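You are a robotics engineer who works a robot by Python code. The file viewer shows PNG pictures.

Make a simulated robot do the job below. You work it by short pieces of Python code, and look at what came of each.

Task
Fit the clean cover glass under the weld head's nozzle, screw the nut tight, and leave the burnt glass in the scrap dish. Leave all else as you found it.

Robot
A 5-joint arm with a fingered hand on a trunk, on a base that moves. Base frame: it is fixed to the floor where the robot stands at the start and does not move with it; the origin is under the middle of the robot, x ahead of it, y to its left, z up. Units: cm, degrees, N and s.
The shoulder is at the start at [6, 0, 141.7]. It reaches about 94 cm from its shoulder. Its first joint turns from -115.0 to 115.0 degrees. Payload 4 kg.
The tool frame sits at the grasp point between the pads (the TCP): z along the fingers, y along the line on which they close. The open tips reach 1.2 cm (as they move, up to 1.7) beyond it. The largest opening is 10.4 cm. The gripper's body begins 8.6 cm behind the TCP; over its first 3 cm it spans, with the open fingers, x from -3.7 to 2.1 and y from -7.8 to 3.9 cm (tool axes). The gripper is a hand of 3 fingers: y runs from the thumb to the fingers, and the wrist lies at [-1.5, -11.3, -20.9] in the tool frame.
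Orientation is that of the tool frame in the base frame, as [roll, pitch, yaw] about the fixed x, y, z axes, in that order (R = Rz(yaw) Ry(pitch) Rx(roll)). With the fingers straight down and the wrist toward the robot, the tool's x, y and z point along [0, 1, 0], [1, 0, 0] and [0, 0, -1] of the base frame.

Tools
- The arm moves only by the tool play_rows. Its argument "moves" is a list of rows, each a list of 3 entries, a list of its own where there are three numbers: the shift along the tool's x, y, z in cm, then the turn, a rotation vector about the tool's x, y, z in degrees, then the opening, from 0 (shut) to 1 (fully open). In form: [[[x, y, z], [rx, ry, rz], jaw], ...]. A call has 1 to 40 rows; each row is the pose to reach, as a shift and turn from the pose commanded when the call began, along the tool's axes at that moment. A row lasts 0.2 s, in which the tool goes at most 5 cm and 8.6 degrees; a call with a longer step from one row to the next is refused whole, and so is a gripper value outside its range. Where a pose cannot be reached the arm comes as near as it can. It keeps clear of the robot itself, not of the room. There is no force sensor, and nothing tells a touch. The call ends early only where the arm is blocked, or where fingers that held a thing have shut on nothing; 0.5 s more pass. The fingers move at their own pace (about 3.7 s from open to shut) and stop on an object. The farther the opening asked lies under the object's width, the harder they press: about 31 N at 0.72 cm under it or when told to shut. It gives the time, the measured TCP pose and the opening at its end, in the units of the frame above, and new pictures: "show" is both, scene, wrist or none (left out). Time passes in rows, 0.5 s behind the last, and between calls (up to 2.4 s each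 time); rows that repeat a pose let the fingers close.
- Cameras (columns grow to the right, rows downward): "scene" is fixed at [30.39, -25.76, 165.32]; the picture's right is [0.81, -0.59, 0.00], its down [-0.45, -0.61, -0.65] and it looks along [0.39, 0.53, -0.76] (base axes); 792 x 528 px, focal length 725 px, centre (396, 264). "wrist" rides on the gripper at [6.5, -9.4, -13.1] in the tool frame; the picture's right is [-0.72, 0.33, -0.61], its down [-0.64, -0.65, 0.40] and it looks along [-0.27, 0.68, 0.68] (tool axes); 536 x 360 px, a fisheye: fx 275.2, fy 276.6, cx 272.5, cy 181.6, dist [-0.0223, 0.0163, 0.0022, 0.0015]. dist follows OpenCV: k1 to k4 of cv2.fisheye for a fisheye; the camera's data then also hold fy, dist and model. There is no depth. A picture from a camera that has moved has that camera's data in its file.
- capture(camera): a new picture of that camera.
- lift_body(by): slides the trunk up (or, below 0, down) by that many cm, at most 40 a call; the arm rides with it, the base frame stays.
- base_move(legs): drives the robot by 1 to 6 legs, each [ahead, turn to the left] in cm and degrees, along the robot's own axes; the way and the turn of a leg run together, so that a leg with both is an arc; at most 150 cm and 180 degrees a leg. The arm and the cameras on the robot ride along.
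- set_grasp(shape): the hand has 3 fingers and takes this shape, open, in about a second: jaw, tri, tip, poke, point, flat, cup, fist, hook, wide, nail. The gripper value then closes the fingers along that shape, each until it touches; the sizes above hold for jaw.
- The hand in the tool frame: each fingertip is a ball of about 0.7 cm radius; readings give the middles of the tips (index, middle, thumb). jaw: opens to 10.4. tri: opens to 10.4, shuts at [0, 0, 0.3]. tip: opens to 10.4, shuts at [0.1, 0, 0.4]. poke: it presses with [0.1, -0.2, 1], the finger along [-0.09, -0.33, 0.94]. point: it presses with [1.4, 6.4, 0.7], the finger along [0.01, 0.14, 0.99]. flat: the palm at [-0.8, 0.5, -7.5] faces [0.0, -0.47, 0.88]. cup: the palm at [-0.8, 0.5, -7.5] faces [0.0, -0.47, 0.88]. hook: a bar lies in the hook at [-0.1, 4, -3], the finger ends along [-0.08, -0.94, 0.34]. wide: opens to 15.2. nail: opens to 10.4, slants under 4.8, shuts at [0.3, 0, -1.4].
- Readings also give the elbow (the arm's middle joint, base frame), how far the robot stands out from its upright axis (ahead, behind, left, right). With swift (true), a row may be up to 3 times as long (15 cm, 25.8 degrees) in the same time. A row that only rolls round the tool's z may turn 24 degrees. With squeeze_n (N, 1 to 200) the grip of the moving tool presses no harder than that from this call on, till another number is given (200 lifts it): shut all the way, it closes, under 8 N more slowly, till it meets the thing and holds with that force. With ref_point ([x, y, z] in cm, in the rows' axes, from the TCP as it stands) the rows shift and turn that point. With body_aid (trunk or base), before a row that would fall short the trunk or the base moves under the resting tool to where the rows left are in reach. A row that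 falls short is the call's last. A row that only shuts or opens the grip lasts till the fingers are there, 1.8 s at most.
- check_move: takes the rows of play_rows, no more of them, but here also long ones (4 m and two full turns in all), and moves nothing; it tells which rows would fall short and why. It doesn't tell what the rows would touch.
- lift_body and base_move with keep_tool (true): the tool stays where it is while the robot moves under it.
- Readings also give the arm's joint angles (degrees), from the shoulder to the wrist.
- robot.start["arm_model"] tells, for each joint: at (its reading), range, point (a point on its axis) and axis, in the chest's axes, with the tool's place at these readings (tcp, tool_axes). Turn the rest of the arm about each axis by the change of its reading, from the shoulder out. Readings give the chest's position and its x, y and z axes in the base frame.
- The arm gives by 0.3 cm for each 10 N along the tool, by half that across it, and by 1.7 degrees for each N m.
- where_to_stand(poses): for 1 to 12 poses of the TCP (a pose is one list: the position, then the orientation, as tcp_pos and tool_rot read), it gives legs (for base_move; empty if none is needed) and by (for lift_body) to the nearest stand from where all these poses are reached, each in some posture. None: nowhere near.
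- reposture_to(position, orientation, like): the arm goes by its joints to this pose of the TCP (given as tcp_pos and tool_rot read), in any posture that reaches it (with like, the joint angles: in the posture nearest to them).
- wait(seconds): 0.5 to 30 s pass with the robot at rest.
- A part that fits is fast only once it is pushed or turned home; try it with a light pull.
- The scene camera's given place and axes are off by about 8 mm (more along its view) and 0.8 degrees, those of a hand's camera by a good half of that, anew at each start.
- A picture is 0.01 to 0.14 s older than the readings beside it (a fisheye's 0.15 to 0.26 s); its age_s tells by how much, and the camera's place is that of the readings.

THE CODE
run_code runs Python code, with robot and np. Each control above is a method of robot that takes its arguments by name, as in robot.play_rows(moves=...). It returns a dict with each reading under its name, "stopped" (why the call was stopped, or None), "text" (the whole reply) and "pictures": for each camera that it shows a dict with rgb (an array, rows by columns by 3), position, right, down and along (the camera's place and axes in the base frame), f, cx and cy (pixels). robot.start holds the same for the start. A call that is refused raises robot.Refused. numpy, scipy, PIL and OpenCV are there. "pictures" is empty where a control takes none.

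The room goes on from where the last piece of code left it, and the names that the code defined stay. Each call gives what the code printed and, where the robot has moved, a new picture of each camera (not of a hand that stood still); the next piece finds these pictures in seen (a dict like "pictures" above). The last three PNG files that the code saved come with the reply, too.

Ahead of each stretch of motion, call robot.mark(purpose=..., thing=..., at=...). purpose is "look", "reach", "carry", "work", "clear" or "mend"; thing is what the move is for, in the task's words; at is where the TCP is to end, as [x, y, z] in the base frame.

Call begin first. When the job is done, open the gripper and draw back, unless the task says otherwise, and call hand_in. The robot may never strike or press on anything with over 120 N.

Request:
begin()

```text
The code runs in /workdir/runs/start0.
t: 0.0
tcp_pos: [30.96, -13.69, 95.59]
tool_rot: [151.8, -2.8, 56.5]
gripper_width: 10.35
shape: jaw
fingertips: [[0.6, 5.78, 0.27], [-1.14, 5.91, 0.31], [0.06, -5.89, 0.29]]
joint angles: [32.2, 96.4, 0.0, 133.6, 0.0, -115.2, 3.1]
elbow: [34.23, -17.73, 133.96]
trunk travel left (down, up): [-93.0, 6.0]
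robot x, y, heading: [0.25, 0.11, -0.0]
stands out: [42.6, 28.6, 32.6, 32.6]
chest position: [-0.01, -0.05, 141.79]
chest axes: [[1.0, 0.0, 0.0], [0.0, 1.0, 0.0], [0.0, 0.0, 1.0]]
at 0 s; pictures: scene, wrist
```

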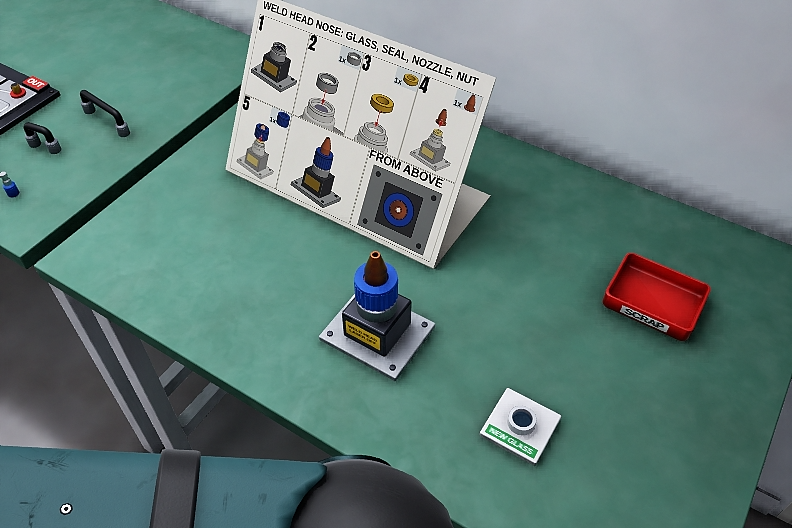

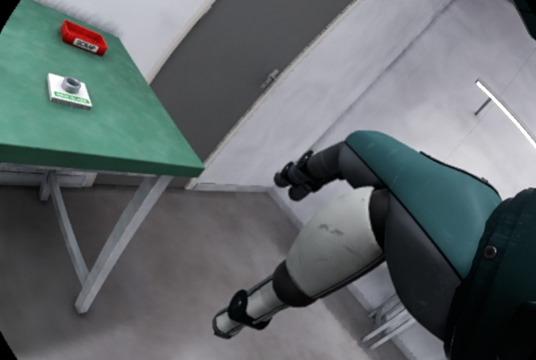

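```python
import cv2, json
from PIL import Image
s=robot.start
for k,v in s.items():
    if k not in('pictures','text'): print(k,v)
for c,p in s['pictures'].items():
    print(c,{k:v for k,v in p.items() if k!='rgb'})
im=s['pictures']['scene']['rgb']
def crop(im,box,sc,name):
    x0,y0,x1,y1=box
    Image.fromarray(im[y0:y1,x0:x1]).resize(((x1-x0)*sc,(y1-y0)*sc),Image.LANCZOS).save(name)
crop(im,(220,0,500,270),4,'a.png')
crop(im,(310,240,450,390),7,'b.png')
crop(im,(470,380,570,470),9,'c.png')
```

```text
stopped None
t 0.0
tcp_pos [30.96, -13.69, 95.59]
tool_rot [151.8, -2.8, 56.5]
gripper_width 10.35
shape jaw
fingertips [[0.6, 5.78, 0.27], [-1.14, 5.91, 0.31], [0.06, -5.89, 0.29]]
joint angles [32.2, 96.4, 0.0, 133.6, 0.0, -115.2, 3.1]
elbow [34.23, -17.73, 133.96]
trunk travel left (down, up) [-93.0, 6.0]
robot x, y, heading [0.25, 0.11, -0.0]
stands out [42.6, 28.6, 32.6, 32.6]
chest position [-0.01, -0.05, 141.79]
chest axes [[1.0, 0.0, 0.0], [0.0, 1.0, 0.0], [0.0, 0.0, 1.0]]
arm_model {'at': [32.23, 96.35, 0.0, 133.6, 0.0, -115.17, 3.1], 'range': [[-112.0, 112.0], [-18.0, 155.0], [0.0, 0.0], [2.0, 147.0], [0.0, 0.0], [-115.0, 115.0], [-172.0, 172.0]], 'point': [[6.0, 0.0, -9.99], [6.0, 0.0, 0.01], [14.56, -5.4, -1.12], [34.18, -17.77, -7.46], [28.86, -14.42, -17.62], [13.25, -4.57, -33.14], [18.63, -7.96, -36.08]], 'axis': [[0.0, 0.0, -1.0], [0.5334, 0.8459, 0.0], [0.0, 0.0, 0.0], [0.5334, 0.8459, 0.0], [0.0, 0.0, 0.0], [0.5334, 0.8459, 0.0], [0.768, -0.4842, -0.4192]], 'slides': [False, False, False, False, False, False, False], 'tcp': [31.01, -13.77, -46.13], 'tool_axes': [[0.5518, 0.8325, 0.0492], [0.7219, -0.5063, 0.4717], [0.4176, -0.2248, -0.8804]]}
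scene {'position': array([ 30.39, -25.76, 165.32]), 'right': array([ 0.806 , -0.5919,  0.    ]), 'down': array([-0.4474, -0.6094, -0.6546]), 'along': array([ 0.3874,  0.5276, -0.756 ]), 'f': 725.3, 'cx': 396.0, 'cy': 264.0, 'age_s': 0.042}
wrist {'position': array([ 22.49,  -0.8 , 102.99]), 'right': array([-0.4169, -0.6257,  0.6594]), 'down': array([-0.6562, -0.2948, -0.6946]), 'along': array([ 0.6291, -0.7222, -0.2876]), 'f': 275.2, 'cx': 272.5, 'cy': 181.6, 'fy': 276.6, 'dist': array([-0.0223,  0.0163,  0.0022,  0.0015]), 'model': 'fisheye', 'age_s': 0.182}
at 0 s; pictures: a.png, b.png, c.png
```

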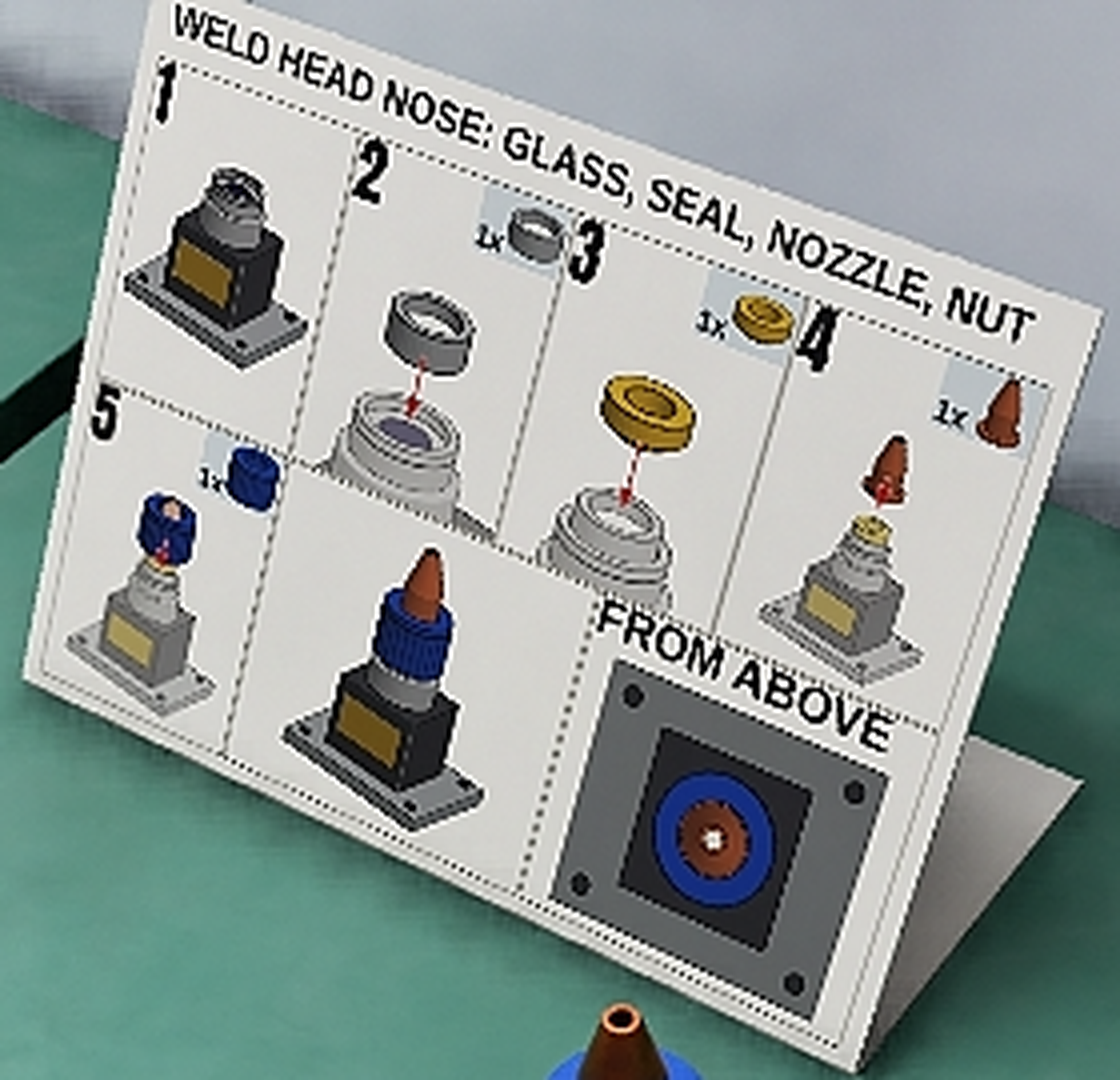

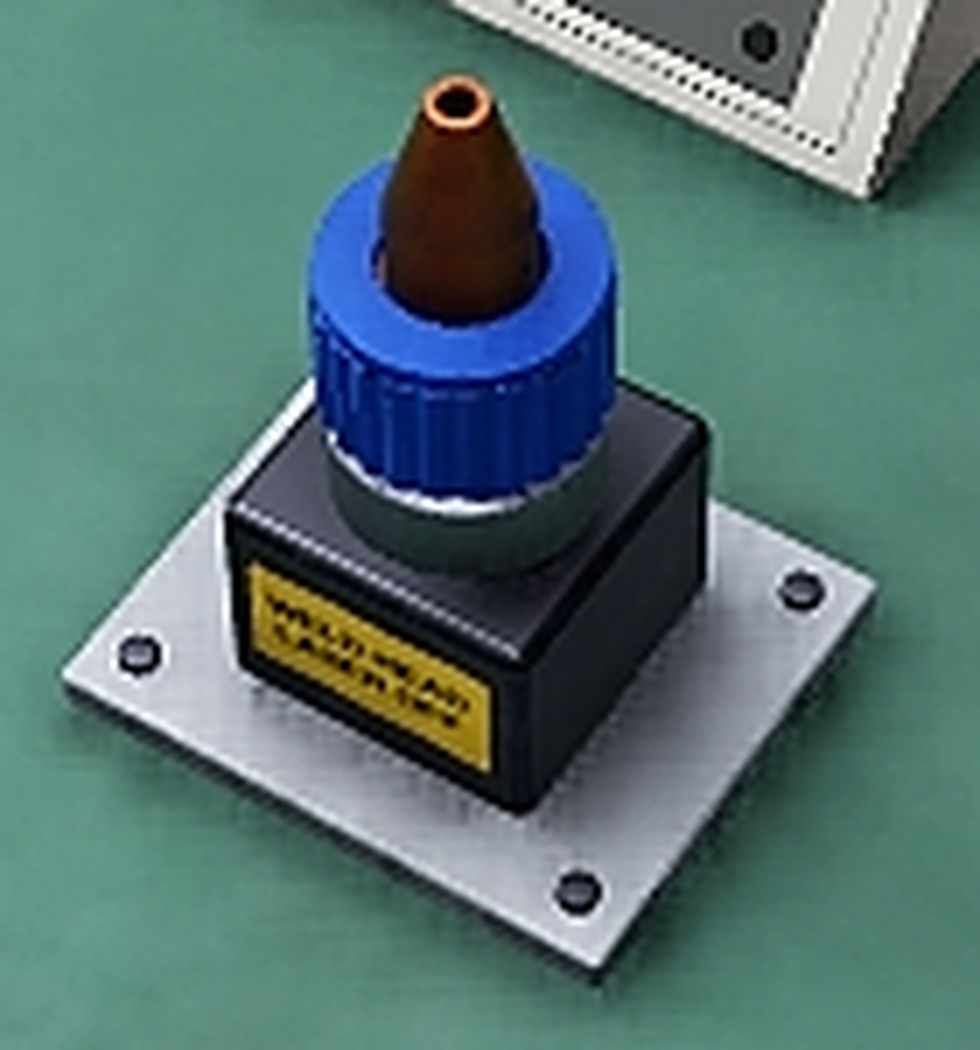

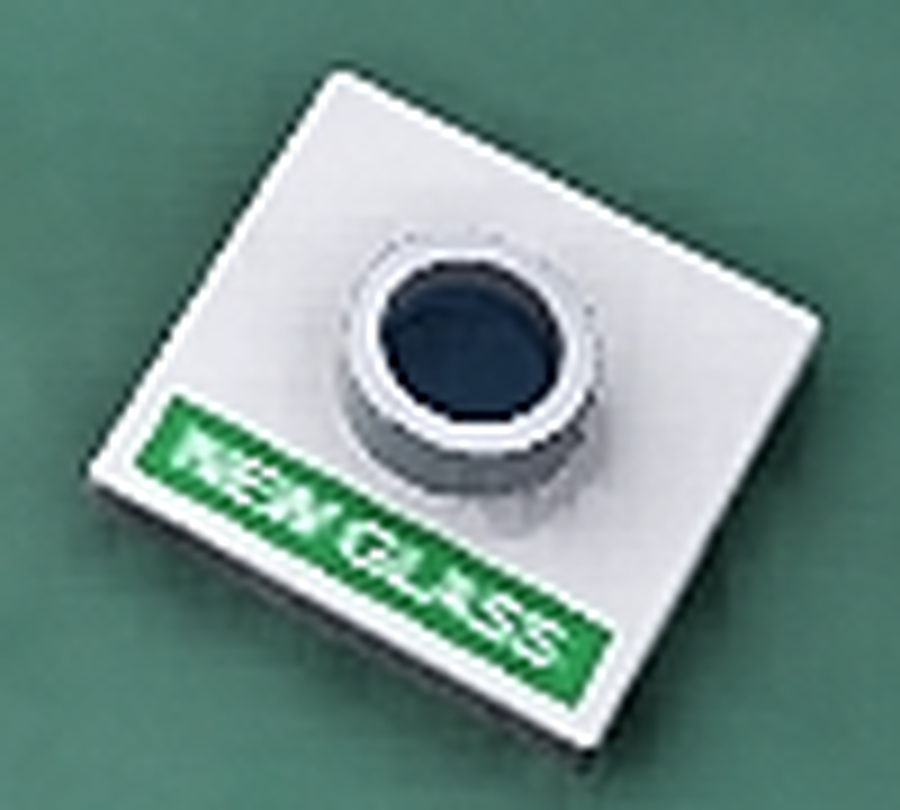

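```python
from scipy.spatial.transform import Rotation as Rot
from scipy.optimize import least_squares
np.set_printoptions(precision=2,suppress=True)
S0=s['pictures']['scene'];W0=s['pictures']['wrist']
def ray(p,u,v):
    if p.get('model')=='fisheye':
        x=(u-p['cx'])/p['f'];y=(v-p['cy'])/p['fy'];td=np.hypot(x,y);t=td;k=p['dist']
        for _ in range(20): t=td/(1+k[0]*t**2+k[1]*t**4+k[2]*t**6+k[3]*t**8)
        d=np.array([x/td*np.sin(t),y/td*np.sin(t),np.cos(t)])
    else: d=np.array([(u-p['cx'])/p['f'],(v-p['cy'])/p['f'],1])
    d=d[0]*p['right']+d[1]*p['down']+d[2]*p['along']
    return np.array(p['position']),d/np.linalg.norm(d)
def proj(p,P):
    P=np.atleast_2d(P)-p['position'];x=P@p['right'];y=P@p['down'];z=P@p['along']
    if p.get('model')=='fisheye':
        r=np.hypot(x,y);t=np.arctan2(r,z);k=p['dist'];td=t*(1+k[0]*t**2+k[1]*t**4+k[2]*t**6+k[3]*t**8)
        return np.c_[p['cx']+p['f']*td*x/r,p['cy']+p['fy']*td*y/r].squeeze()
    return np.c_[p['cx']+p['f']*x/z,p['cy']+p['f']*y/z].squeeze()
def onz(p,u,v,z):
    o,d=ray(p,u,v);return o+d*(z-o[2])/d[2]
def tri(*obs):
    A=np.zeros((3,3));b=np.zeros(3);rs=[ray(*o) for o in obs]
    for o,d in rs:
        M=np.eye(3)-np.outer(d,d);A+=M;b+=M@o
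    P=np.linalg.solve(A,b)
    return P,[round(float(np.linalg.norm(np.cross(P-o,d))),2) for o,d in rs]
crop(W0['rgb'],(30,10,130,120),9,'a.png')
crop(W0['rgb'],(190,110,536,360),3,'b.png')
r=robot.capture(camera='scene'); print(r['text']); print(np.abs(r['pictures']['scene']['rgb'].astype(int)-S0['rgb']).mean())
```

```text
taken
0.7952815720334659
at 0 s; pictures: a.png, b.png
```

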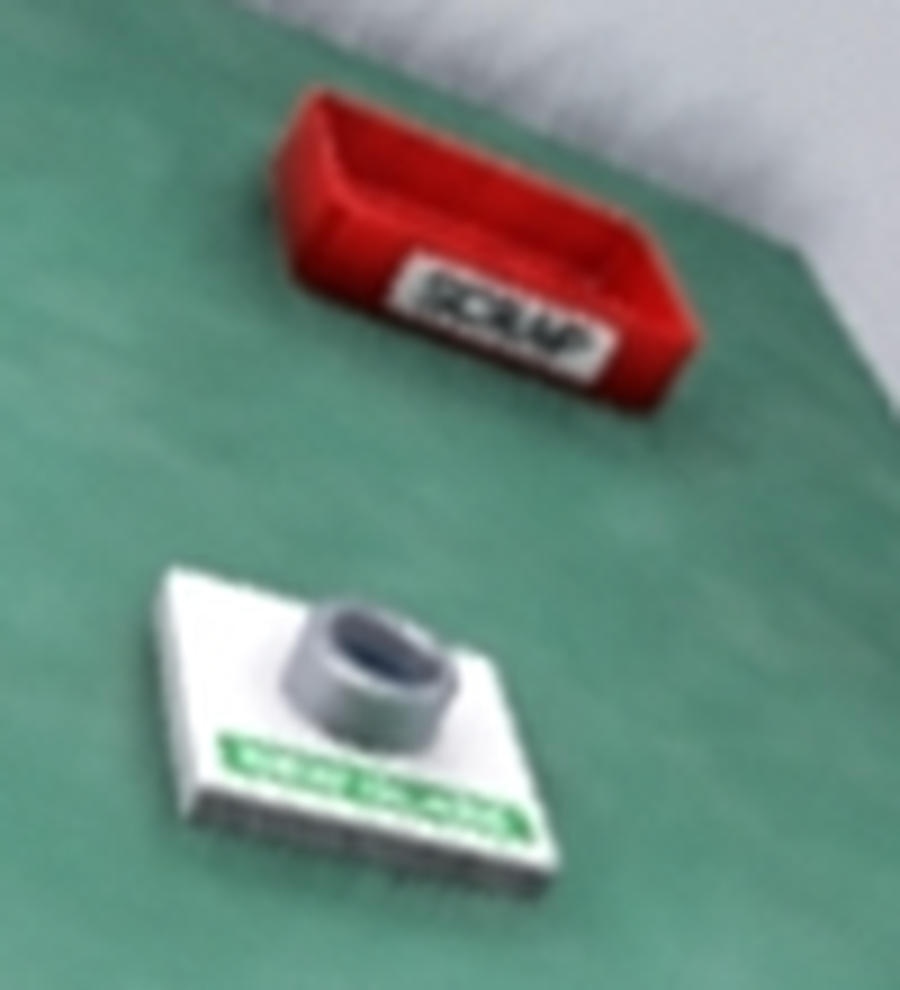

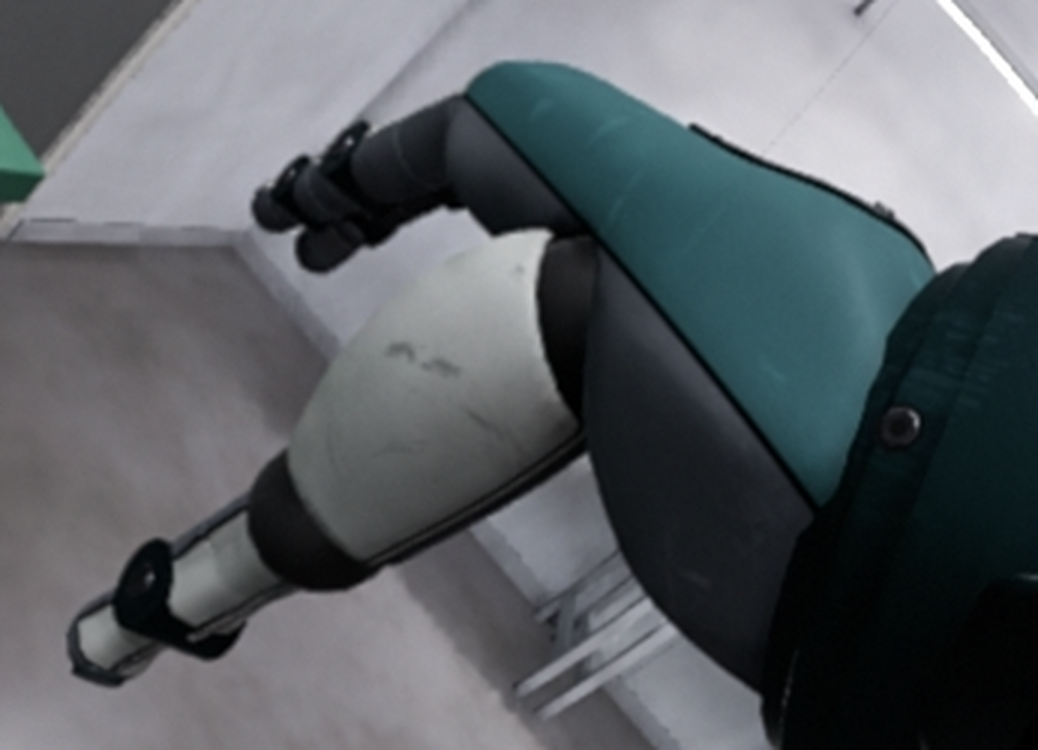

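```python
def cp(box,sc,x,y): return (box[0]+x/sc-0.5, box[1]+y/sc-0.5)
bs=(470,380);bw=(30,10)
prs=[((337,66),(172,566)),((824,320),(490,655)),((594,750),(560,868)),((88,472),(190,787)),((472,345),(378,648))]
for a,b in prs:
    print(tri((S0,*cp(bs,9,*a)),(W0,*cp(bw,9,*b))))
print(tri((S0,629,251),(W0,*cp(bw,9,318,88))),tri((S0,712,286),(W0,*cp(bw,9,635,212))))
```

```text
(array([72.38,  5.66, 81.12]), [0.94, 0.94])
(array([75.06, -1.61, 81.22]), [0.9, 0.9])
(array([67.77, -4.51, 81.08]), [0.98, 0.98])
(array([65.17,  2.92, 80.76]), [0.95, 0.95])
(array([70.17,  0.71, 82.4 ]), [0.88, 0.88])
(array([102.21,  11.58,  83.28]), [0.97, 0.97]) (array([106.77,   0.2 ,  83.31]), [0.57, 0.57])
at 0 s; pictures: none, as the robot has not moved
```

```python
bh=(310,240)
pl=[onz(S0,*cp(bh,7,*q),81) for q in [(62,678),(598,968),(878,585)]]
print(pl,np.linalg.norm(pl[0]-pl[1]),np.linalg.norm(pl[2]-pl[1]))
C=(pl[0]+pl[2])/2;print(C)
for z in range(80,100): print(z,(proj(S0,[C[0],C[1],z])+0.5-bh)*7)
for q in [(35,266),(345,455),(792,244),(752,528),(490,120),(657,300)]: print(q,onz(S0,*q,80))
print('scale',(np.array([C[0],C[1],93])-S0['position'])@S0['along']/725.3)
print('scale',(np.array([70.2,0.7,82.4])-S0['position'])@S0['along']/725.3)
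```

```text
[array([56.72, 28.67, 81.  ]), array([61.42, 16.75, 81.  ]), array([71.46, 20.73, 81.  ])] 12.816846963985407 10.801786684837321
[64.09 24.7  81.  ]
80 [473.8  659.91]
81 [472.83 631.35]
82 [471.86 602.37]
83 [470.86 572.95]
84 [469.86 543.1 ]
85 [468.84 512.79]
86 [467.8  482.03]
87 [466.75 450.79]
88 [465.68 419.08]
89 [464.59 386.87]
90 [463.49 354.16]
91 [462.37 320.93]
92 [461.23 287.17]
93 [460.08 252.88]
94 [458.9  218.03]
95 [457.71 182.61]
96 [456.49 146.61]
97 [455.26 110.01]
98 [454.01  72.8 ]
99 [452.73  34.97]
(35, 266) [28.7  66.62 80.  ]
(345, 455) [49.96 11.8  80.  ]
(792, 244) [127.49  -0.18  80.  ]
(752, 528) [ 83.61 -24.45  80.  ]
(490, 120) [109.53  52.18  80.  ]
(657, 300) [101.29   5.01  80.  ]
scale 0.1300876378816506
scale 0.12694086584861436
at 0 s; pictures: none, as the robot has not moved
```

```python
am=s['arm_model']
TA=np.array(am['tool_axes']).T
AX=TA.T@np.array(am['axis'][6]);WR=TA.T@(np.array(am['point'][5])-am['tcp']);print(AX,WR)
def Rdown(yaw,tilt=0,phi=0):
    # yaw: azimuth of tool y ; tilt>0: fingers point outward ; phi: about tool y
    a=np.radians(yaw);y=np.array([np.cos(a),np.sin(a),0]);z=np.array([0,0,-1.]);x=np.cross(y,z)
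    return np.c_[x,y,z]@Rot.from_euler('x',-tilt,degrees=True).as_matrix()@Rot.from_euler('y',phi,degrees=True).as_matrix()
from scipy.optimize import brentq
def planar(p,R,sh):
    w=p+R@WR;a=R@AX;d=w[:2]-sh[:2];d/=np.linalg.norm(d)
    return d[0]*a[1]-d[1]*a[0]
def yaw_at(p,sh,tilt=0):
    p=np.array(p,float);a0=np.degrees(np.arctan2(p[1]-sh[1],p[0]-sh[0]))
    return brentq(lambda a:planar(p,Rdown(a,tilt),sh),a0-15,a0+15)
def eul(R): return Rot.from_matrix(R).as_euler('xyz',degrees=True)
for sx in (6,20):
    sh=np.array([sx,0.])
    poses=[list(map(float,list(p)+list(eul(Rdown(yaw_at(p,sh,t),t))))) for p,t in [((64,24.7,90),0),((64,24.7,104),0),((70,0.7,82),0),((100,5,82),10)]]
    print(robot.where_to_stand(poses=poses)['text'])
for q in [(436,268),(226,169),(491,195)]: print(q,onz(S0,*q,80))
for q in [(629,251),(712,286),(690,333),(604,294)]: print(q,onz(S0,*q,83))
```

```text
[0.  0.6 0.8] [ -1.5  -11.35 -20.92]
legs: None
by: None
legs: [[15.0, 0.0]]
by: -30.0
(436, 268) [78.62 29.46 80.  ]
(226, 169) [63.12 69.22 80.  ]
(491, 195) [96.25 36.72 80.  ]
(629, 251) [102.76  12.77  83.  ]
(712, 286) [107.31   0.9   83.  ]
(690, 333) [97.95 -2.65 83.  ]
(604, 294) [93.47  9.21 83.  ]
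at 0 s; pictures: scene, wrist
```

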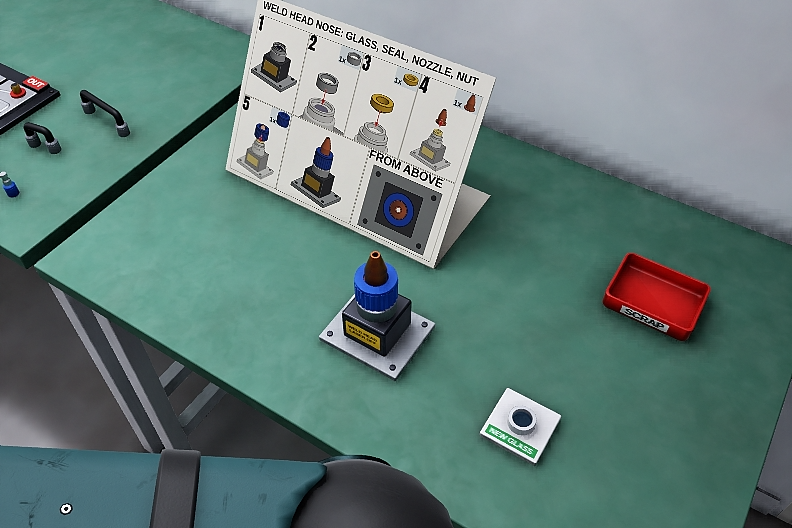

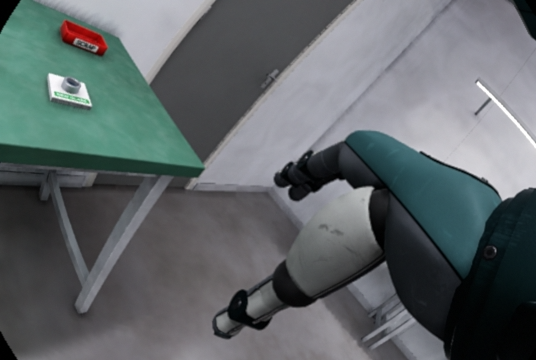

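```python
robot.mark(purpose="reach",thing="nut",at=[45,-13.7,95.6])
r=robot.base_move(legs=[[14,0]]);print(r['text'])
S1=r['pictures']['scene'];print({k:v for k,v in S1.items() if k!='rgb'})
```

```text
t: 1.4
tcp_pos: [44.45, -13.94, 95.56]
tool_rot: [151.7, -2.9, 56.3]
gripper_width: 10.37
shape: jaw
fingertips: [[0.6, 5.78, 0.27], [-1.14, 5.91, 0.31], [0.06, -5.89, 0.29]]
joint angles: [32.3, 96.3, 0.0, 133.6, 0.0, -115.2, 3.1]
elbow: [48.02, -17.62, 134.4]
trunk travel left (down, up): [-93.0, 6.0]
robot x, y, heading: [13.56, 0.35, -0.2]
stands out: [42.4, 28.6, 32.6, 32.6]
chest position: [13.52, -0.05, 141.59]
chest axes: [[1.0, -0.0037, 0.0016], [0.0037, 1.0, 0.0], [-0.0016, 0.0, 1.0]]
{'position': array([ 30.39, -25.76, 165.32]), 'right': array([ 0.81, -0.59,  0.  ]), 'down': array([-0.45, -0.61, -0.65]), 'along': array([ 0.39,  0.53, -0.76]), 'f': 725.3, 'cx': 396.0, 'cy': 264.0, 'age_s': 0.028}
at 1 s; pictures: scene, wrist
```

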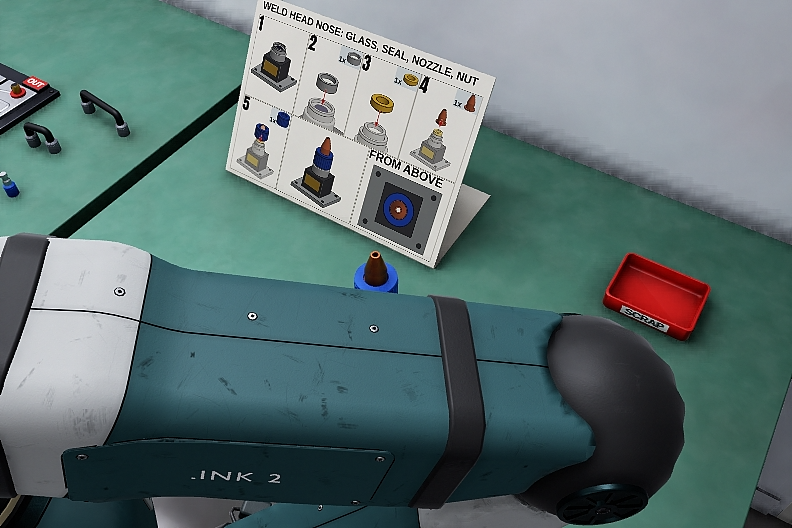

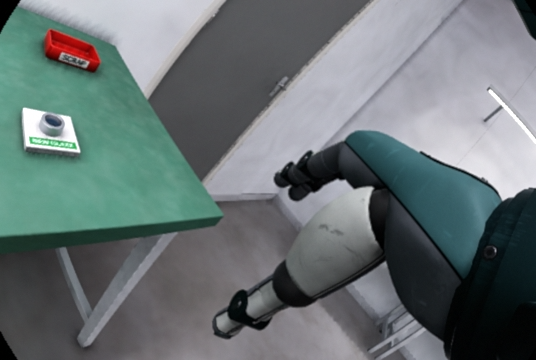

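```python
W1=seen['wrist']
SH=np.array([19.52,-0.07])
def meas(r): return np.array(r['tcp_pos'],float),Rot.from_euler('xyz',r['tool_rot'],degrees=True).as_matrix()
class St: pass
st=St();st.P,st.R=meas(r);st.jaw=1.0;st.log=[]
def pose(q):
    # q = x,y,z,psi,tilt
    p=np.array(q[:3],float);yaw=yaw_at(p,SH,q[4])+q[3]
    phi=brentq(lambda f:planar(p,Rdown(yaw,q[4],f),SH),-70,70)
    return p,Rdown(yaw,q[4],phi)
def q_of(P,R):
    y=R[:,1];t=np.degrees(np.arcsin(y[2]));return np.r_[P,np.degrees(np.arctan2(y[1],y[0]))-yaw_at(P,SH,t),t]
st.q=q_of(st.P,st.R);print(st.q,eul(pose(st.q)[1]))
def rows_of(ps):
    return [[[round(float(v),4) for v in st.R.T@(p-st.P)],[round(float(v),4) for v in Rot.from_matrix(st.R.T@R).as_rotvec(degrees=True)],round(float(j),4)] for p,R,j in ps]
def path(wps,smooth=0):
    # wps: (q, jaw, cm per row)
    qs=[np.r_[st.q,st.jaw]]
    for w in wps:
        q,j,v=w[:3];dv=w[3] if len(w)>3 else 7.0
        q=np.r_[q,[0]*(5-len(q))];a=qs[-1];b=np.r_[q,a[5] if j is None else j]
        ss=np.linspace(0,1,9);Rs=[pose(a+(b-a)*t)[1] for t in ss]
        ang=8*max(np.degrees(Rot.from_matrix(Rs[i].T@Rs[i+1]).magnitude()) for i in range(8))
        n=max(1,int(np.ceil(max(np.linalg.norm(b[:3]-a[:3])/v,ang/dv)-1e-6)))
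        qs+=[a+(b-a)*(i+1)/n for i in range(n)]
    qs=np.array(qs)
    for _ in range(smooth): qs[1:-1]=0.25*qs[:-2]+0.5*qs[1:-1]+0.25*qs[2:]
    return qs[1:]
def go(wps,smooth=0,show=None,**kw):
    qs=path(wps,smooth);assert len(qs)<=40,len(qs)
    ps=[(*pose(q),q[5]) for q in qs]
    if show: kw['show']=show
    r=robot.play_rows(moves=rows_of(ps),**kw)
    st.P,st.R,st.jaw=ps[-1];st.q=qs[-1][:5];rep(r);return r
def rep(r):
    P,R=meas(r);st.last=r
    e=P-st.P;er=Rot.from_matrix(R@st.R.T).as_rotvec(degrees=True)
    st.log.append((st.P.copy(),st.R.copy(),r))
    print('t',r['t'],'q',st.q,'err',e,er,'w',r['gripper_width'],'tips',r['fingertips'],'stop',r['stopped'])
    if r['stopped']: print(r['text']);raise RuntimeError('stopped')
views={}
def snap(name):
    w=robot.capture(camera='wrist')['pictures']['wrist'];sc=robot.capture(camera='scene')['pictures']['scene']
    views[name]=dict(w=w,s=sc,P=st.P.copy(),R=st.R.copy(),r=st.last);return w,sc
robot.mark(purpose="reach",thing="nut",at=[56,12,105])
r=go([([56,12,105,0,0],1,4)])
r=robot.lift_body(by=-22,keep_tool=True);rep(r);print(r['text'])
snap('a');
```

```text
[ 44.45 -13.94  95.56  -3.15  28.26] [151.7   -2.78  56.24]
t 3.9 q [ 56.  12. 105.   0.   0.] err [ 0.26  0.22 -0.1 ] [-0.02  0.41  0.14] w 10.37 tips [[0.6, 5.78, 0.27], [-1.14, 5.91, 0.31], [0.06, -5.89, 0.29]] stop None
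t 7.7 q [ 56.  12. 105.   0.   0.] err [ 0.21  0.21 -0.06] [0.11 0.34 0.24] w 10.37 tips [[0.6, 5.78, 0.27], [-1.14, 5.91, 0.31], [0.06, -5.89, 0.29]] stop None
t: 7.7
tcp_pos: [56.21, 12.21, 104.94]
tool_rot: [-179.7, -0.2, 106.3]
gripper_width: 10.37
shape: jaw
fingertips: [[0.6, 5.78, 0.27], [-1.14, 5.91, 0.31], [0.06, -5.89, 0.29]]
joint angles: [-16.6, 1.4, 0.0, 145.3, 0.0, -3.4, 0.3]
elbow: [24.33, 1.22, 153.59]
trunk travel left (down, up): [-71.0, 28.0]
robot x, y, heading: [13.55, 0.35, -0.2]
stands out: [50.2, 28.6, 32.6, 32.6]
chest position: [13.65, -0.06, 119.66]
chest axes: [[1.0, -0.0036, 0.0001], [0.0036, 1.0, -0.0001], [-0.0001, 0.0001, 1.0]]
at 8 s; pictures: scene, wrist
```

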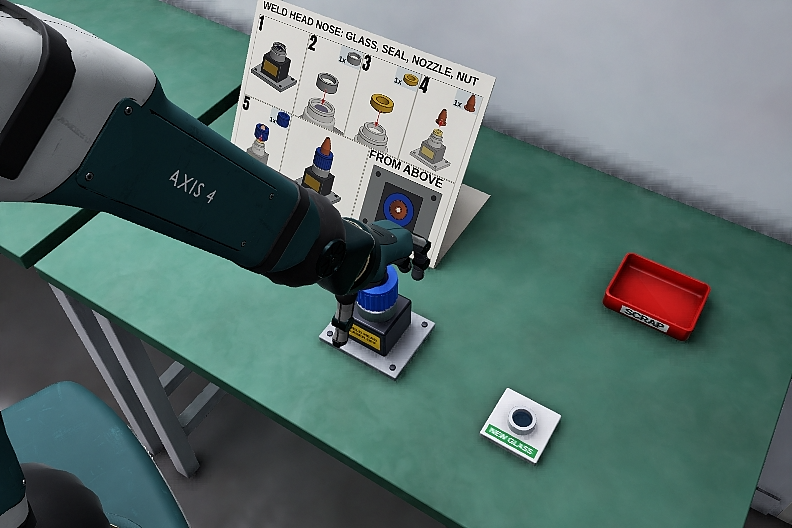

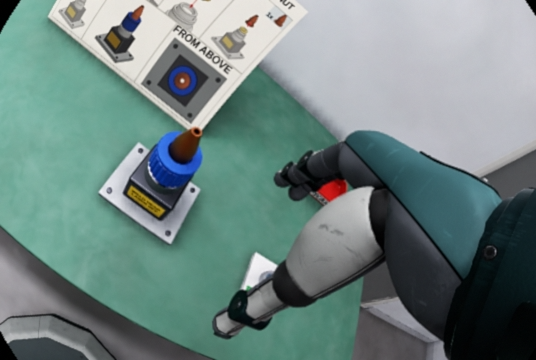

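```python
from PIL import ImageDraw
def cropg(im,box,sc,name,pts=(),curves=(),grid=10,gain=1.0,gamma=1.0):
    x0,y0,x1,y1=box
    a=im[y0:y1,x0:x1]
    if gain!=1 or gamma!=1: a=np.clip(255*(a/255.)**gamma*gain,0,255).astype(np.uint8)
    I=Image.fromarray(a).resize(((x1-x0)*sc,(y1-y0)*sc),Image.BICUBIC);D=ImageDraw.Draw(I)
    f=lambda u,v:((u+0.5-x0)*sc,(v+0.5-y0)*sc)
    for u,v in pts:
        x,y=f(u,v);D.line([x-5,y,x+5,y],fill=(255,0,255));D.line([x,y-5,x,y+5],fill=(255,0,255))
    cols=[(255,0,255),(255,255,0),(0,255,255),(255,80,0),(0,255,0)]
    for i,c in enumerate(curves):
        for u,v in c:
            x,y=f(u,v);D.ellipse([x-1,y-1,x+1,y+1],fill=cols[i%5])
    I.save(name)
A=views['a']
cropg(A['w']['rgb'],(90,115,220,250),8,'a.png')
cropg(A['w']['rgb'],(130,30,240,140),8,'b.png')
cropg(A['s']['rgb'],(320,215,450,360),7,'c.png',pts=proj(A['s'],meas(A['r'])[0]+np.array(A['r']['fingertips'])@meas(A['r'])[1].T),gamma=0.6)
print({k:v for k,v in A['w'].items() if k!='rgb'})
```

```text
{'position': array([ 45.53,  15.74, 118.28]), 'right': array([ 0.52, -0.6 ,  0.61]), 'down': array([-0.45, -0.8 , -0.4 ]), 'along': array([ 0.73, -0.07, -0.68]), 'f': 275.2, 'cx': 272.5, 'cy': 181.6, 'fy': 276.6, 'dist': array([-0.02,  0.02,  0.  ,  0.  ]), 'model': 'fisheye', 'age_s': 0.192}
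at 8 s; pictures: a.png, b.png, c.png
```

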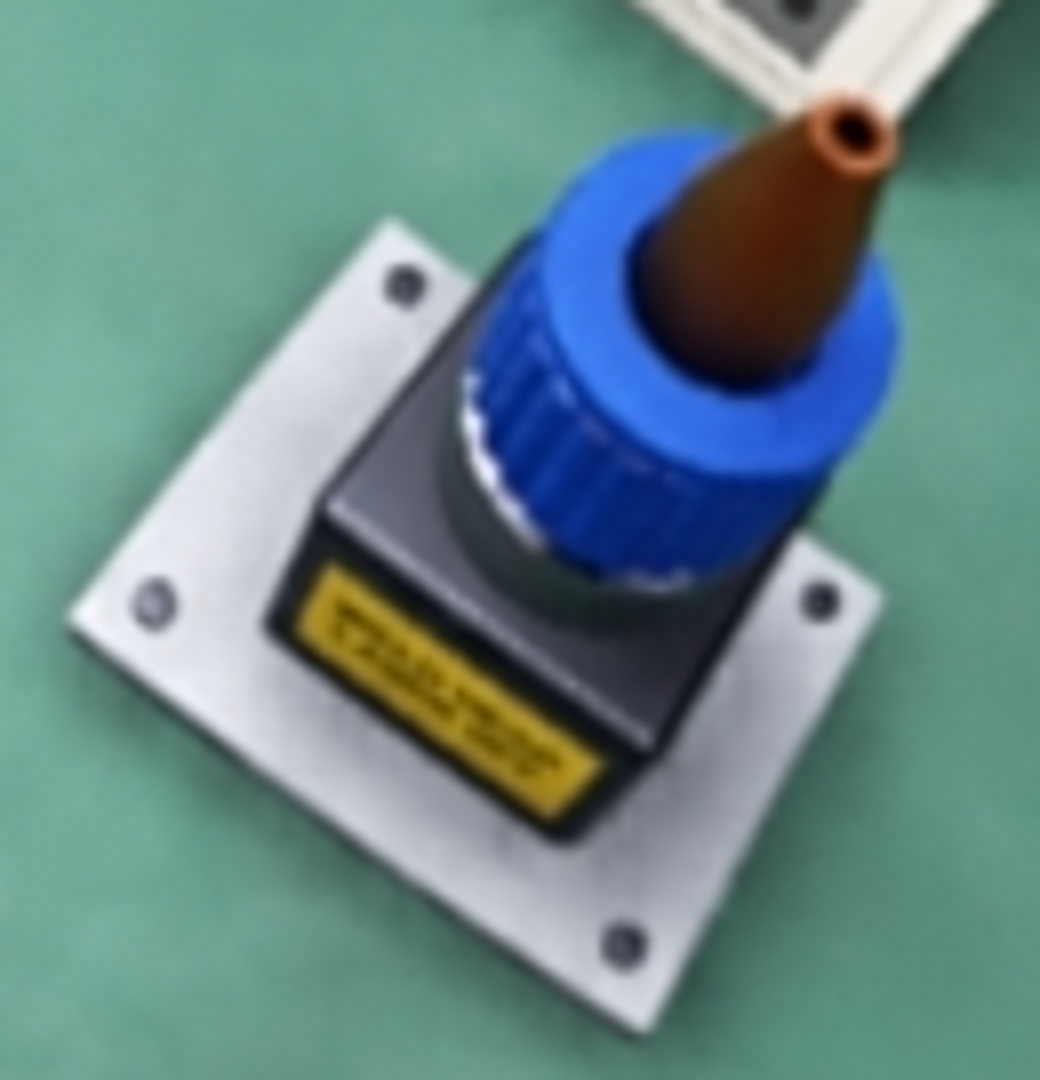

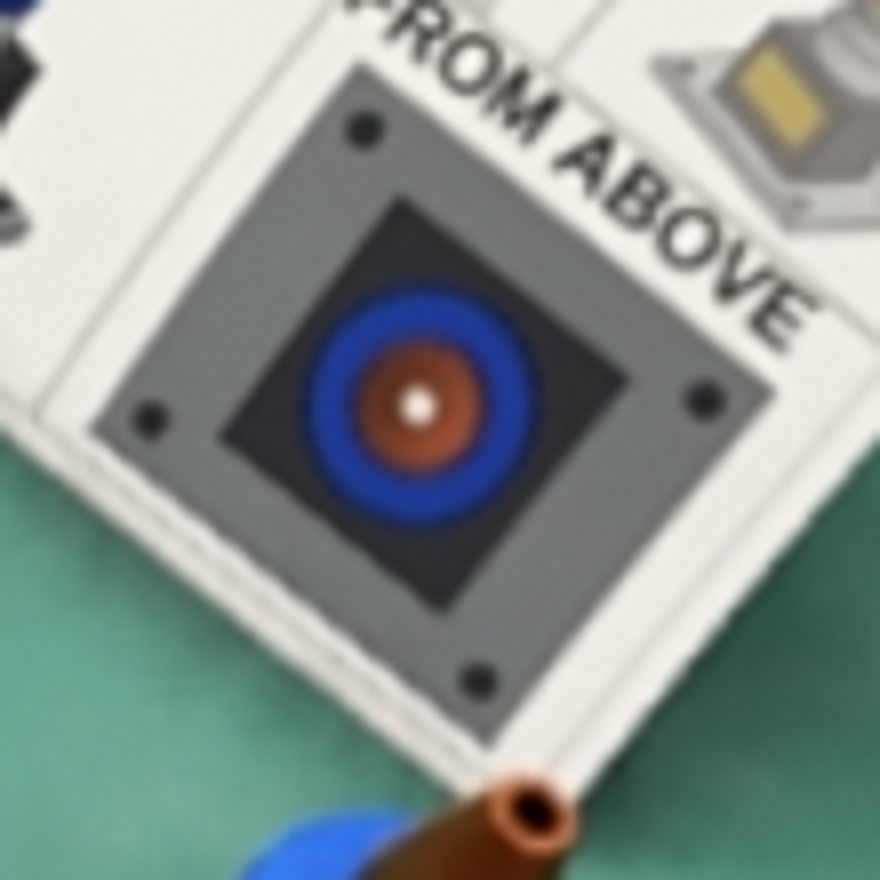

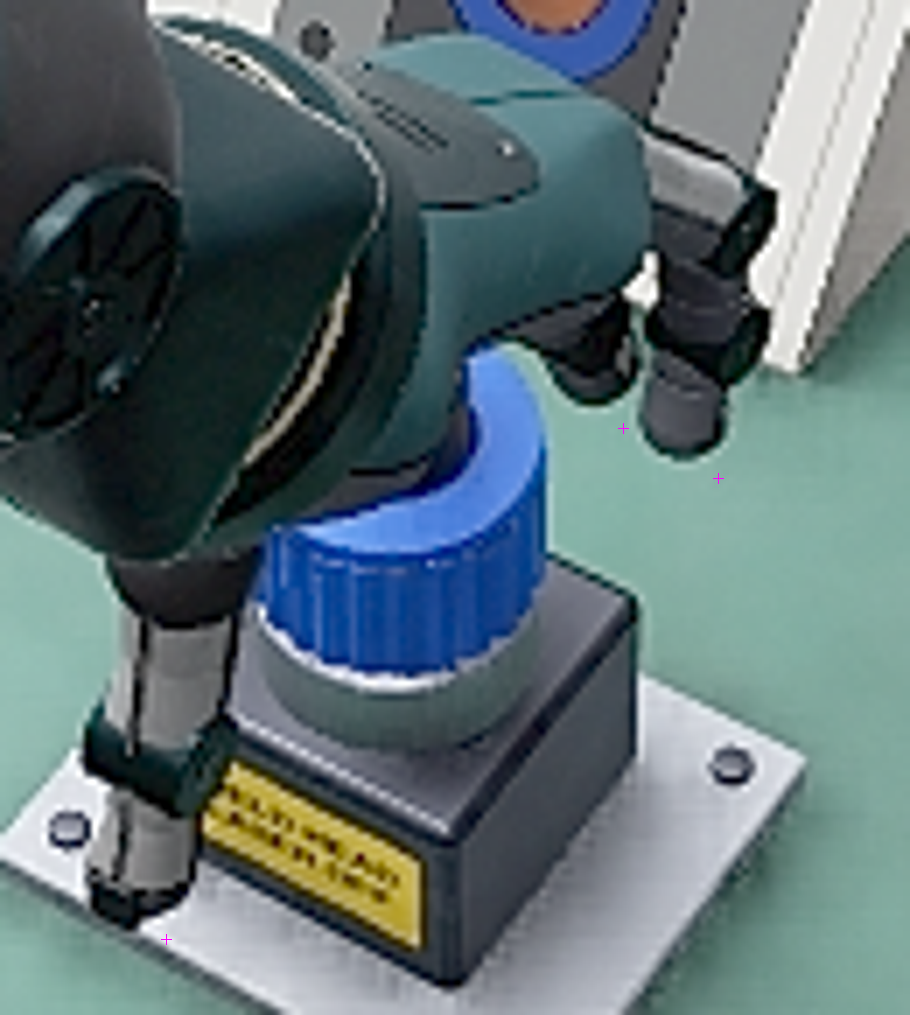

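```python
cropg(S0['rgb'],(350,160,450,275),8,'a.png')
cropg(W1['rgb'],(10,20,120,165),7,'b.png')
Pm,Rm=meas(A['r'])
cropg(A['w']['rgb'],(200,145,330,345),5,'c.png',pts=proj(A['w'],Pm+np.array(A['r']['fingertips'])@Rm.T),gamma=0.6)
for v,rr in ((W0,s),(A['w'],A['r'])):
    Pm,Rm=meas(rr);print(Rm.T@(v['position']-Pm),np.round(Rm.T@np.c_[v['right'],v['down'],v['along']],4).tolist())
```

```text
[  6.43  -9.14 -12.95] [[-0.7188, -0.6412, -0.2688], [0.3266, -0.6527, 0.6838], [-0.6139, 0.4036, 0.6784]]
[  6.43  -9.33 -13.27] [[-0.7197, -0.6392, -0.2714], [0.3246, -0.6551, 0.6821], [-0.6137, 0.4028, 0.679]]
at 8 s; pictures: a.png, b.png, c.png
```

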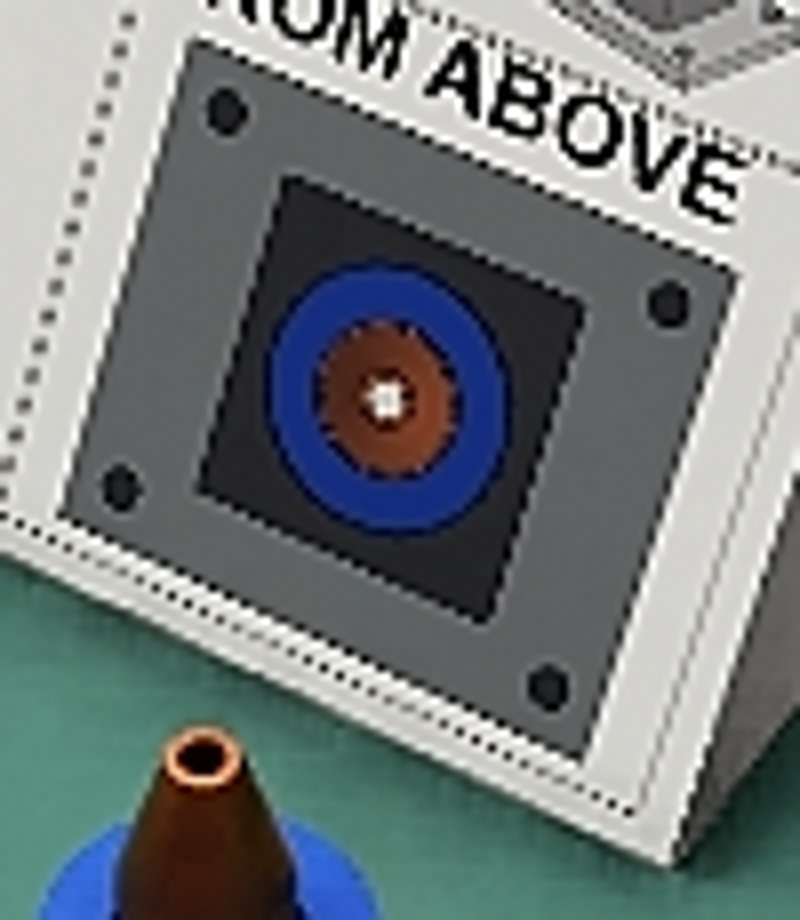

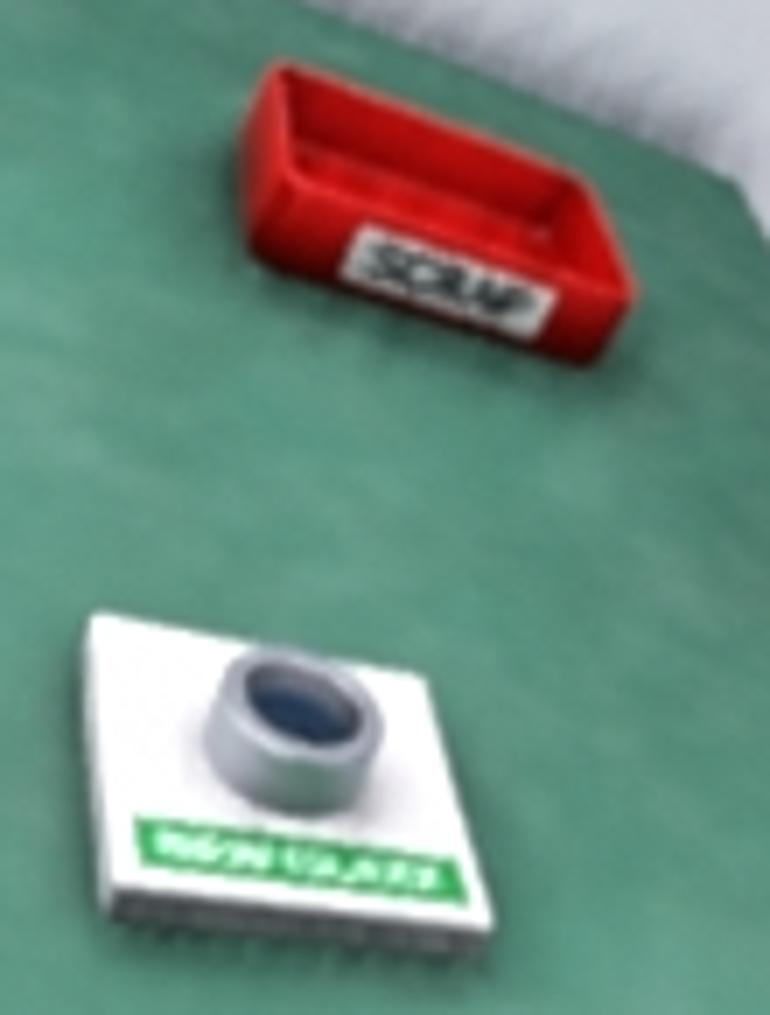

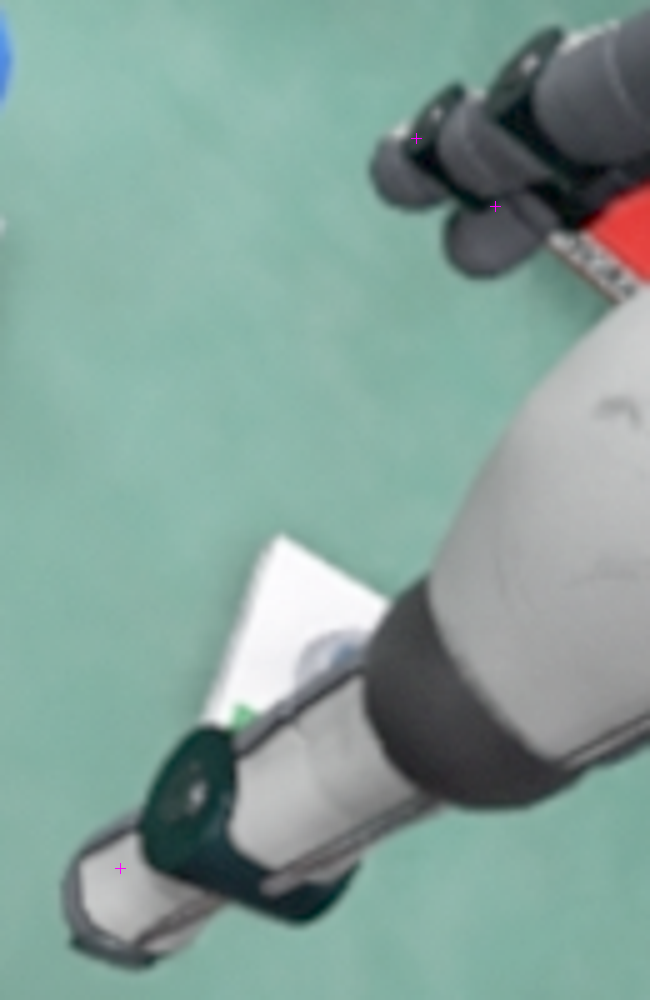

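```python
np.set_printoptions(precision=3,suppress=True)
CP0=np.array([6.5,-9.4,-13.1]);CR0=Rot.from_matrix(np.array([[-0.7192,-0.6402,-0.2701],[0.3256,-0.6539,0.683],[-0.6138,0.4032,0.6787]])).as_matrix()
def camR(p): return Rot.from_matrix(np.c_[p['right'],p['down'],p['along']]).as_matrix()
def mk(p,P,R):
    q=dict(p);q.update(position=P,right=R[:,0],down=R[:,1],along=R[:,2]);return q
def handpose(w,r):
    R2=camR(w)@CR0.T;P2=w['position']-R2@CP0;P1,R1=meas(r)
    return (P1+P2)/2,Rot.from_matrix([R1,R2]).mean().as_matrix()
views['0']=dict(w=W0,s=S0,r=s);views['1']=dict(w=W1,s=S1,r=dict(tcp_pos=[44.45,-13.94,95.56],tool_rot=[151.7,-2.9,56.3]))
obs=[]
def add(view,box,sc,d,sig=0.4):
    for k,v in d.items(): obs.append((view,k,np.array(cp(box,sc,*v)),sig))
add('S',(310,240),7,dict(bFL=(139,654),bFR=(578,891),bBR=(801,590),tip=(459,101),pFL=(60,678),pFR=(598,968),pBR=(880,585),l1=(250,558),l2=(493,686),l3=(491,775),l4=(252,645)))
add('a',(90,115),8,dict(bFL=(155,603),bFR=(624,945),bBR=(820,600),bBL=(404,285),tip=(852,132),pFL=(66,616),pFR=(648,1035),pBR=(886,598),pBL=(390,215),l1=(332,562),l2=(604,763),l3=(552,823),l4=(292,633)))
add('S',(350,160),8,dict(c1=(227,111),c2=(668,304),c3=(548,687),c4=(121,488),c0=(386,399)),0.3)
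add('a',(130,30),8,dict(c1=(364,130),c2=(705,401),c3=(479,681),c4=(150,420),c0=(418,405)),0.3)
add('S',bs,9,dict(gBL=(337,66),gBR=(824,320),gFR=(594,750),gFL=(88,472),g=(472,342)),0.6)
add('0',bw,9,dict(gBL=(172,566),gBR=(490,655),gFR=(560,868),gFL=(194,785),g=(378,645)),0.6)
add('1',(10,20),7,dict(gBL=(93,612),gBR=(424,677),gFR=(495,928),gFL=(110,886),g=(303,700)),0.6)
add('a',(200,145),5,dict(gBL=(280,535)),0.6)
tipobs=[]
for i,(a,b) in enumerate([((411,172),(593,365)),((484,240),(682,417)),((122,900),(138,877))]):
    tipobs.append(('w','a',np.array(A['r']['fingertips'][i]),np.array(cp((200,145),5,*a)),0.7 if i<2 else 1.5))
    tipobs.append(('s','a',np.array(A['r']['fingertips'][i]),np.array(cp((320,215),7,*b)),0.7 if i<2 else 1))
levels=[['bFL','bFR','bBR','bBL'],['pFL','pFR','pBR','pBL'],['gBL','gBR','gFR','gFL'],['l1','l2'],['l3','l4']]
cal=St()
def rv(v): return Rot.from_rotvec(v,degrees=True).as_matrix()
def BA(verbose=True):
    vs=sorted({o[0] for o in obs if o[0]!='S'}|{o[1] for o in tipobs});names=sorted({o[1] for o in obs})
    hp={v:handpose(views[v]['w'],views[v]['r']) for v in vs};SR=camR(S0)
    def unpack(x):
        S=mk(S0,S0['position']+x[:3],rv(x[3:6])@SR);cP=CP0+x[6:9];cR=rv(x[9:12])@CR0
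        H={v:(hp[v][0]+x[12+6*i:15+6*i],rv(x[15+6*i:18+6*i])@hp[v][1]) for i,v in enumerate(vs)}
        cams={v:mk(views[v]['w'],H[v][0]+H[v][1]@cP,H[v][1]@cR) for v in vs};cams['S']=S
        return cams,H,cP,cR,dict(zip(names,x[12+6*len(vs):].reshape(-1,3)))
    x0=np.zeros(12+6*len(vs)+3*len(names));cams=unpack(x0)[0];X=[]
    for n in names:
        oo=[(cams[o[0]],*o[2]) for o in obs if o[1]==n]
        X.append(cal.X[n] if hasattr(cal,'X') and n in cal.X else tri(*oo)[0] if len(oo)>1 else onz(*oo[0],81))
    x0[12+6*len(vs):]=np.ravel(X)
    def f(x):
        cams,H,cP,cR,X=unpack(x);res=[(proj(cams[v],X[n])-uv)/sg for v,n,uv,sg in obs]
        res+=[(proj(cams[v] if c=='w' else cams['S'],H[v][0]+H[v][1]@t)-uv)/sg for c,v,t,uv,sg in tipobs]
        res+=[x[:3]/0.7,x[3:6]/0.6,x[6:9]/0.35,x[9:12]/0.35,x[12:12+6*len(vs)]/0.08]
        for L in levels:
            z=np.array([X[n][2] for n in L]);res.append((z-z.mean())/0.01)
        for L in levels[:3]: res.append((X[L[0]]+X[L[2]]-X[L[1]]-X[L[3]])[:2]/0.05)
        res.append((X['tip']-np.mean([X[n] for n in levels[0]],0))[:2]/0.07)
        return np.concatenate(res)
    o=least_squares(f,x0,loss='soft_l1',f_scale=2)
    cal.cams,cal.H,cal.cP,cal.cR,cal.X=unpack(o.x);cal.S=cal.cams['S']
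    sd=np.sqrt(np.diag(np.linalg.inv(o.jac.T@o.jac)))
    print('cost',o.cost,len(o.fun)-len(x0),'\nx',o.x[:12],'\nsd',sd[:12])
    if verbose:
        for i,v in enumerate(vs): print(v,o.x[12+6*i:18+6*i])
        for i,n in enumerate(names): print(n,cal.X[n],sd[12+6*len(vs)+3*i:][:3])
    for i,ob in enumerate(obs+tipobs):
        if np.abs(o.fun[2*i:2*i+2]).max()>2: print('big',ob[:2],o.fun[2*i:2*i+2])
    print('centre',np.mean([cal.X[n] for n in levels[0]],0),np.mean([cal.X[n] for n in levels[1]],0))
BA()
```

```text
cost 13.726804587994206 67 
x [-0.257 -0.641  0.885 -0.636  0.372 -0.349  0.37   0.236 -0.555 -0.028
 -0.533 -0.028] 
sd [0.325 0.291 0.353 0.242 0.205 0.226 0.096 0.102 0.09  0.205 0.186 0.207]
0 [-0.001  0.023 -0.004  0.007  0.012  0.014]
1 [ 0.023  0.03  -0.001  0.006  0.006  0.01 ]
a [-0.019 -0.046 -0.005 -0.027 -0.023 -0.013]
bBL [65.72  29.487 81.257] [0.169 0.159 0.215]
bBR [69.523 19.667 81.257] [0.174 0.136 0.215]
bFL [57.78  26.397 81.257] [0.142 0.14  0.215]
bFR [61.581 16.577 81.257] [0.147 0.121 0.215]
c0 [77.395 36.513 86.038] [0.287 0.253 0.335]
c1 [77.546 41.876 89.479] [0.306 0.298 0.338]
c2 [81.009 32.541 89.597] [0.265 0.212 0.269]
c3 [77.306 31.151 82.555] [0.269 0.214 0.327]
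c4 [73.784 40.465 82.464] [0.329 0.334 0.454]
g [69.969 -0.052 82.547] [0.225 0.131 0.227]
gBL [72.199  4.963 81.079] [0.204 0.133 0.21 ]
gBR [75.069 -2.416 81.079] [0.236 0.142 0.21 ]
gFL [64.763  2.104 81.077] [0.178 0.119 0.21 ]
gFR [67.642 -5.283 81.078] [0.208 0.129 0.21 ]
l1 [59.361 24.307 85.593] [0.145 0.14  0.213]
l2 [61.393 19.068 85.592] [0.147 0.124 0.213]
l3 [61.226 18.99  82.747] [0.154 0.129 0.234]
l4 [59.189 24.296 82.748] [0.151 0.144 0.234]
pBL [66.409 31.038 80.981] [0.186 0.175 0.227]
pBR [71.054 18.977 80.98 ] [0.193 0.144 0.227]
pFL [56.286 27.094 80.98 ] [0.146 0.148 0.227]
pFR [60.948 15.05  80.981] [0.153 0.122 0.227]
tip [63.688 22.992 97.445] [0.142 0.124 0.152]
centre [63.651 23.032 81.257] [63.674 23.04  80.98 ]
at 8 s; pictures: none, as the robot has not moved
```

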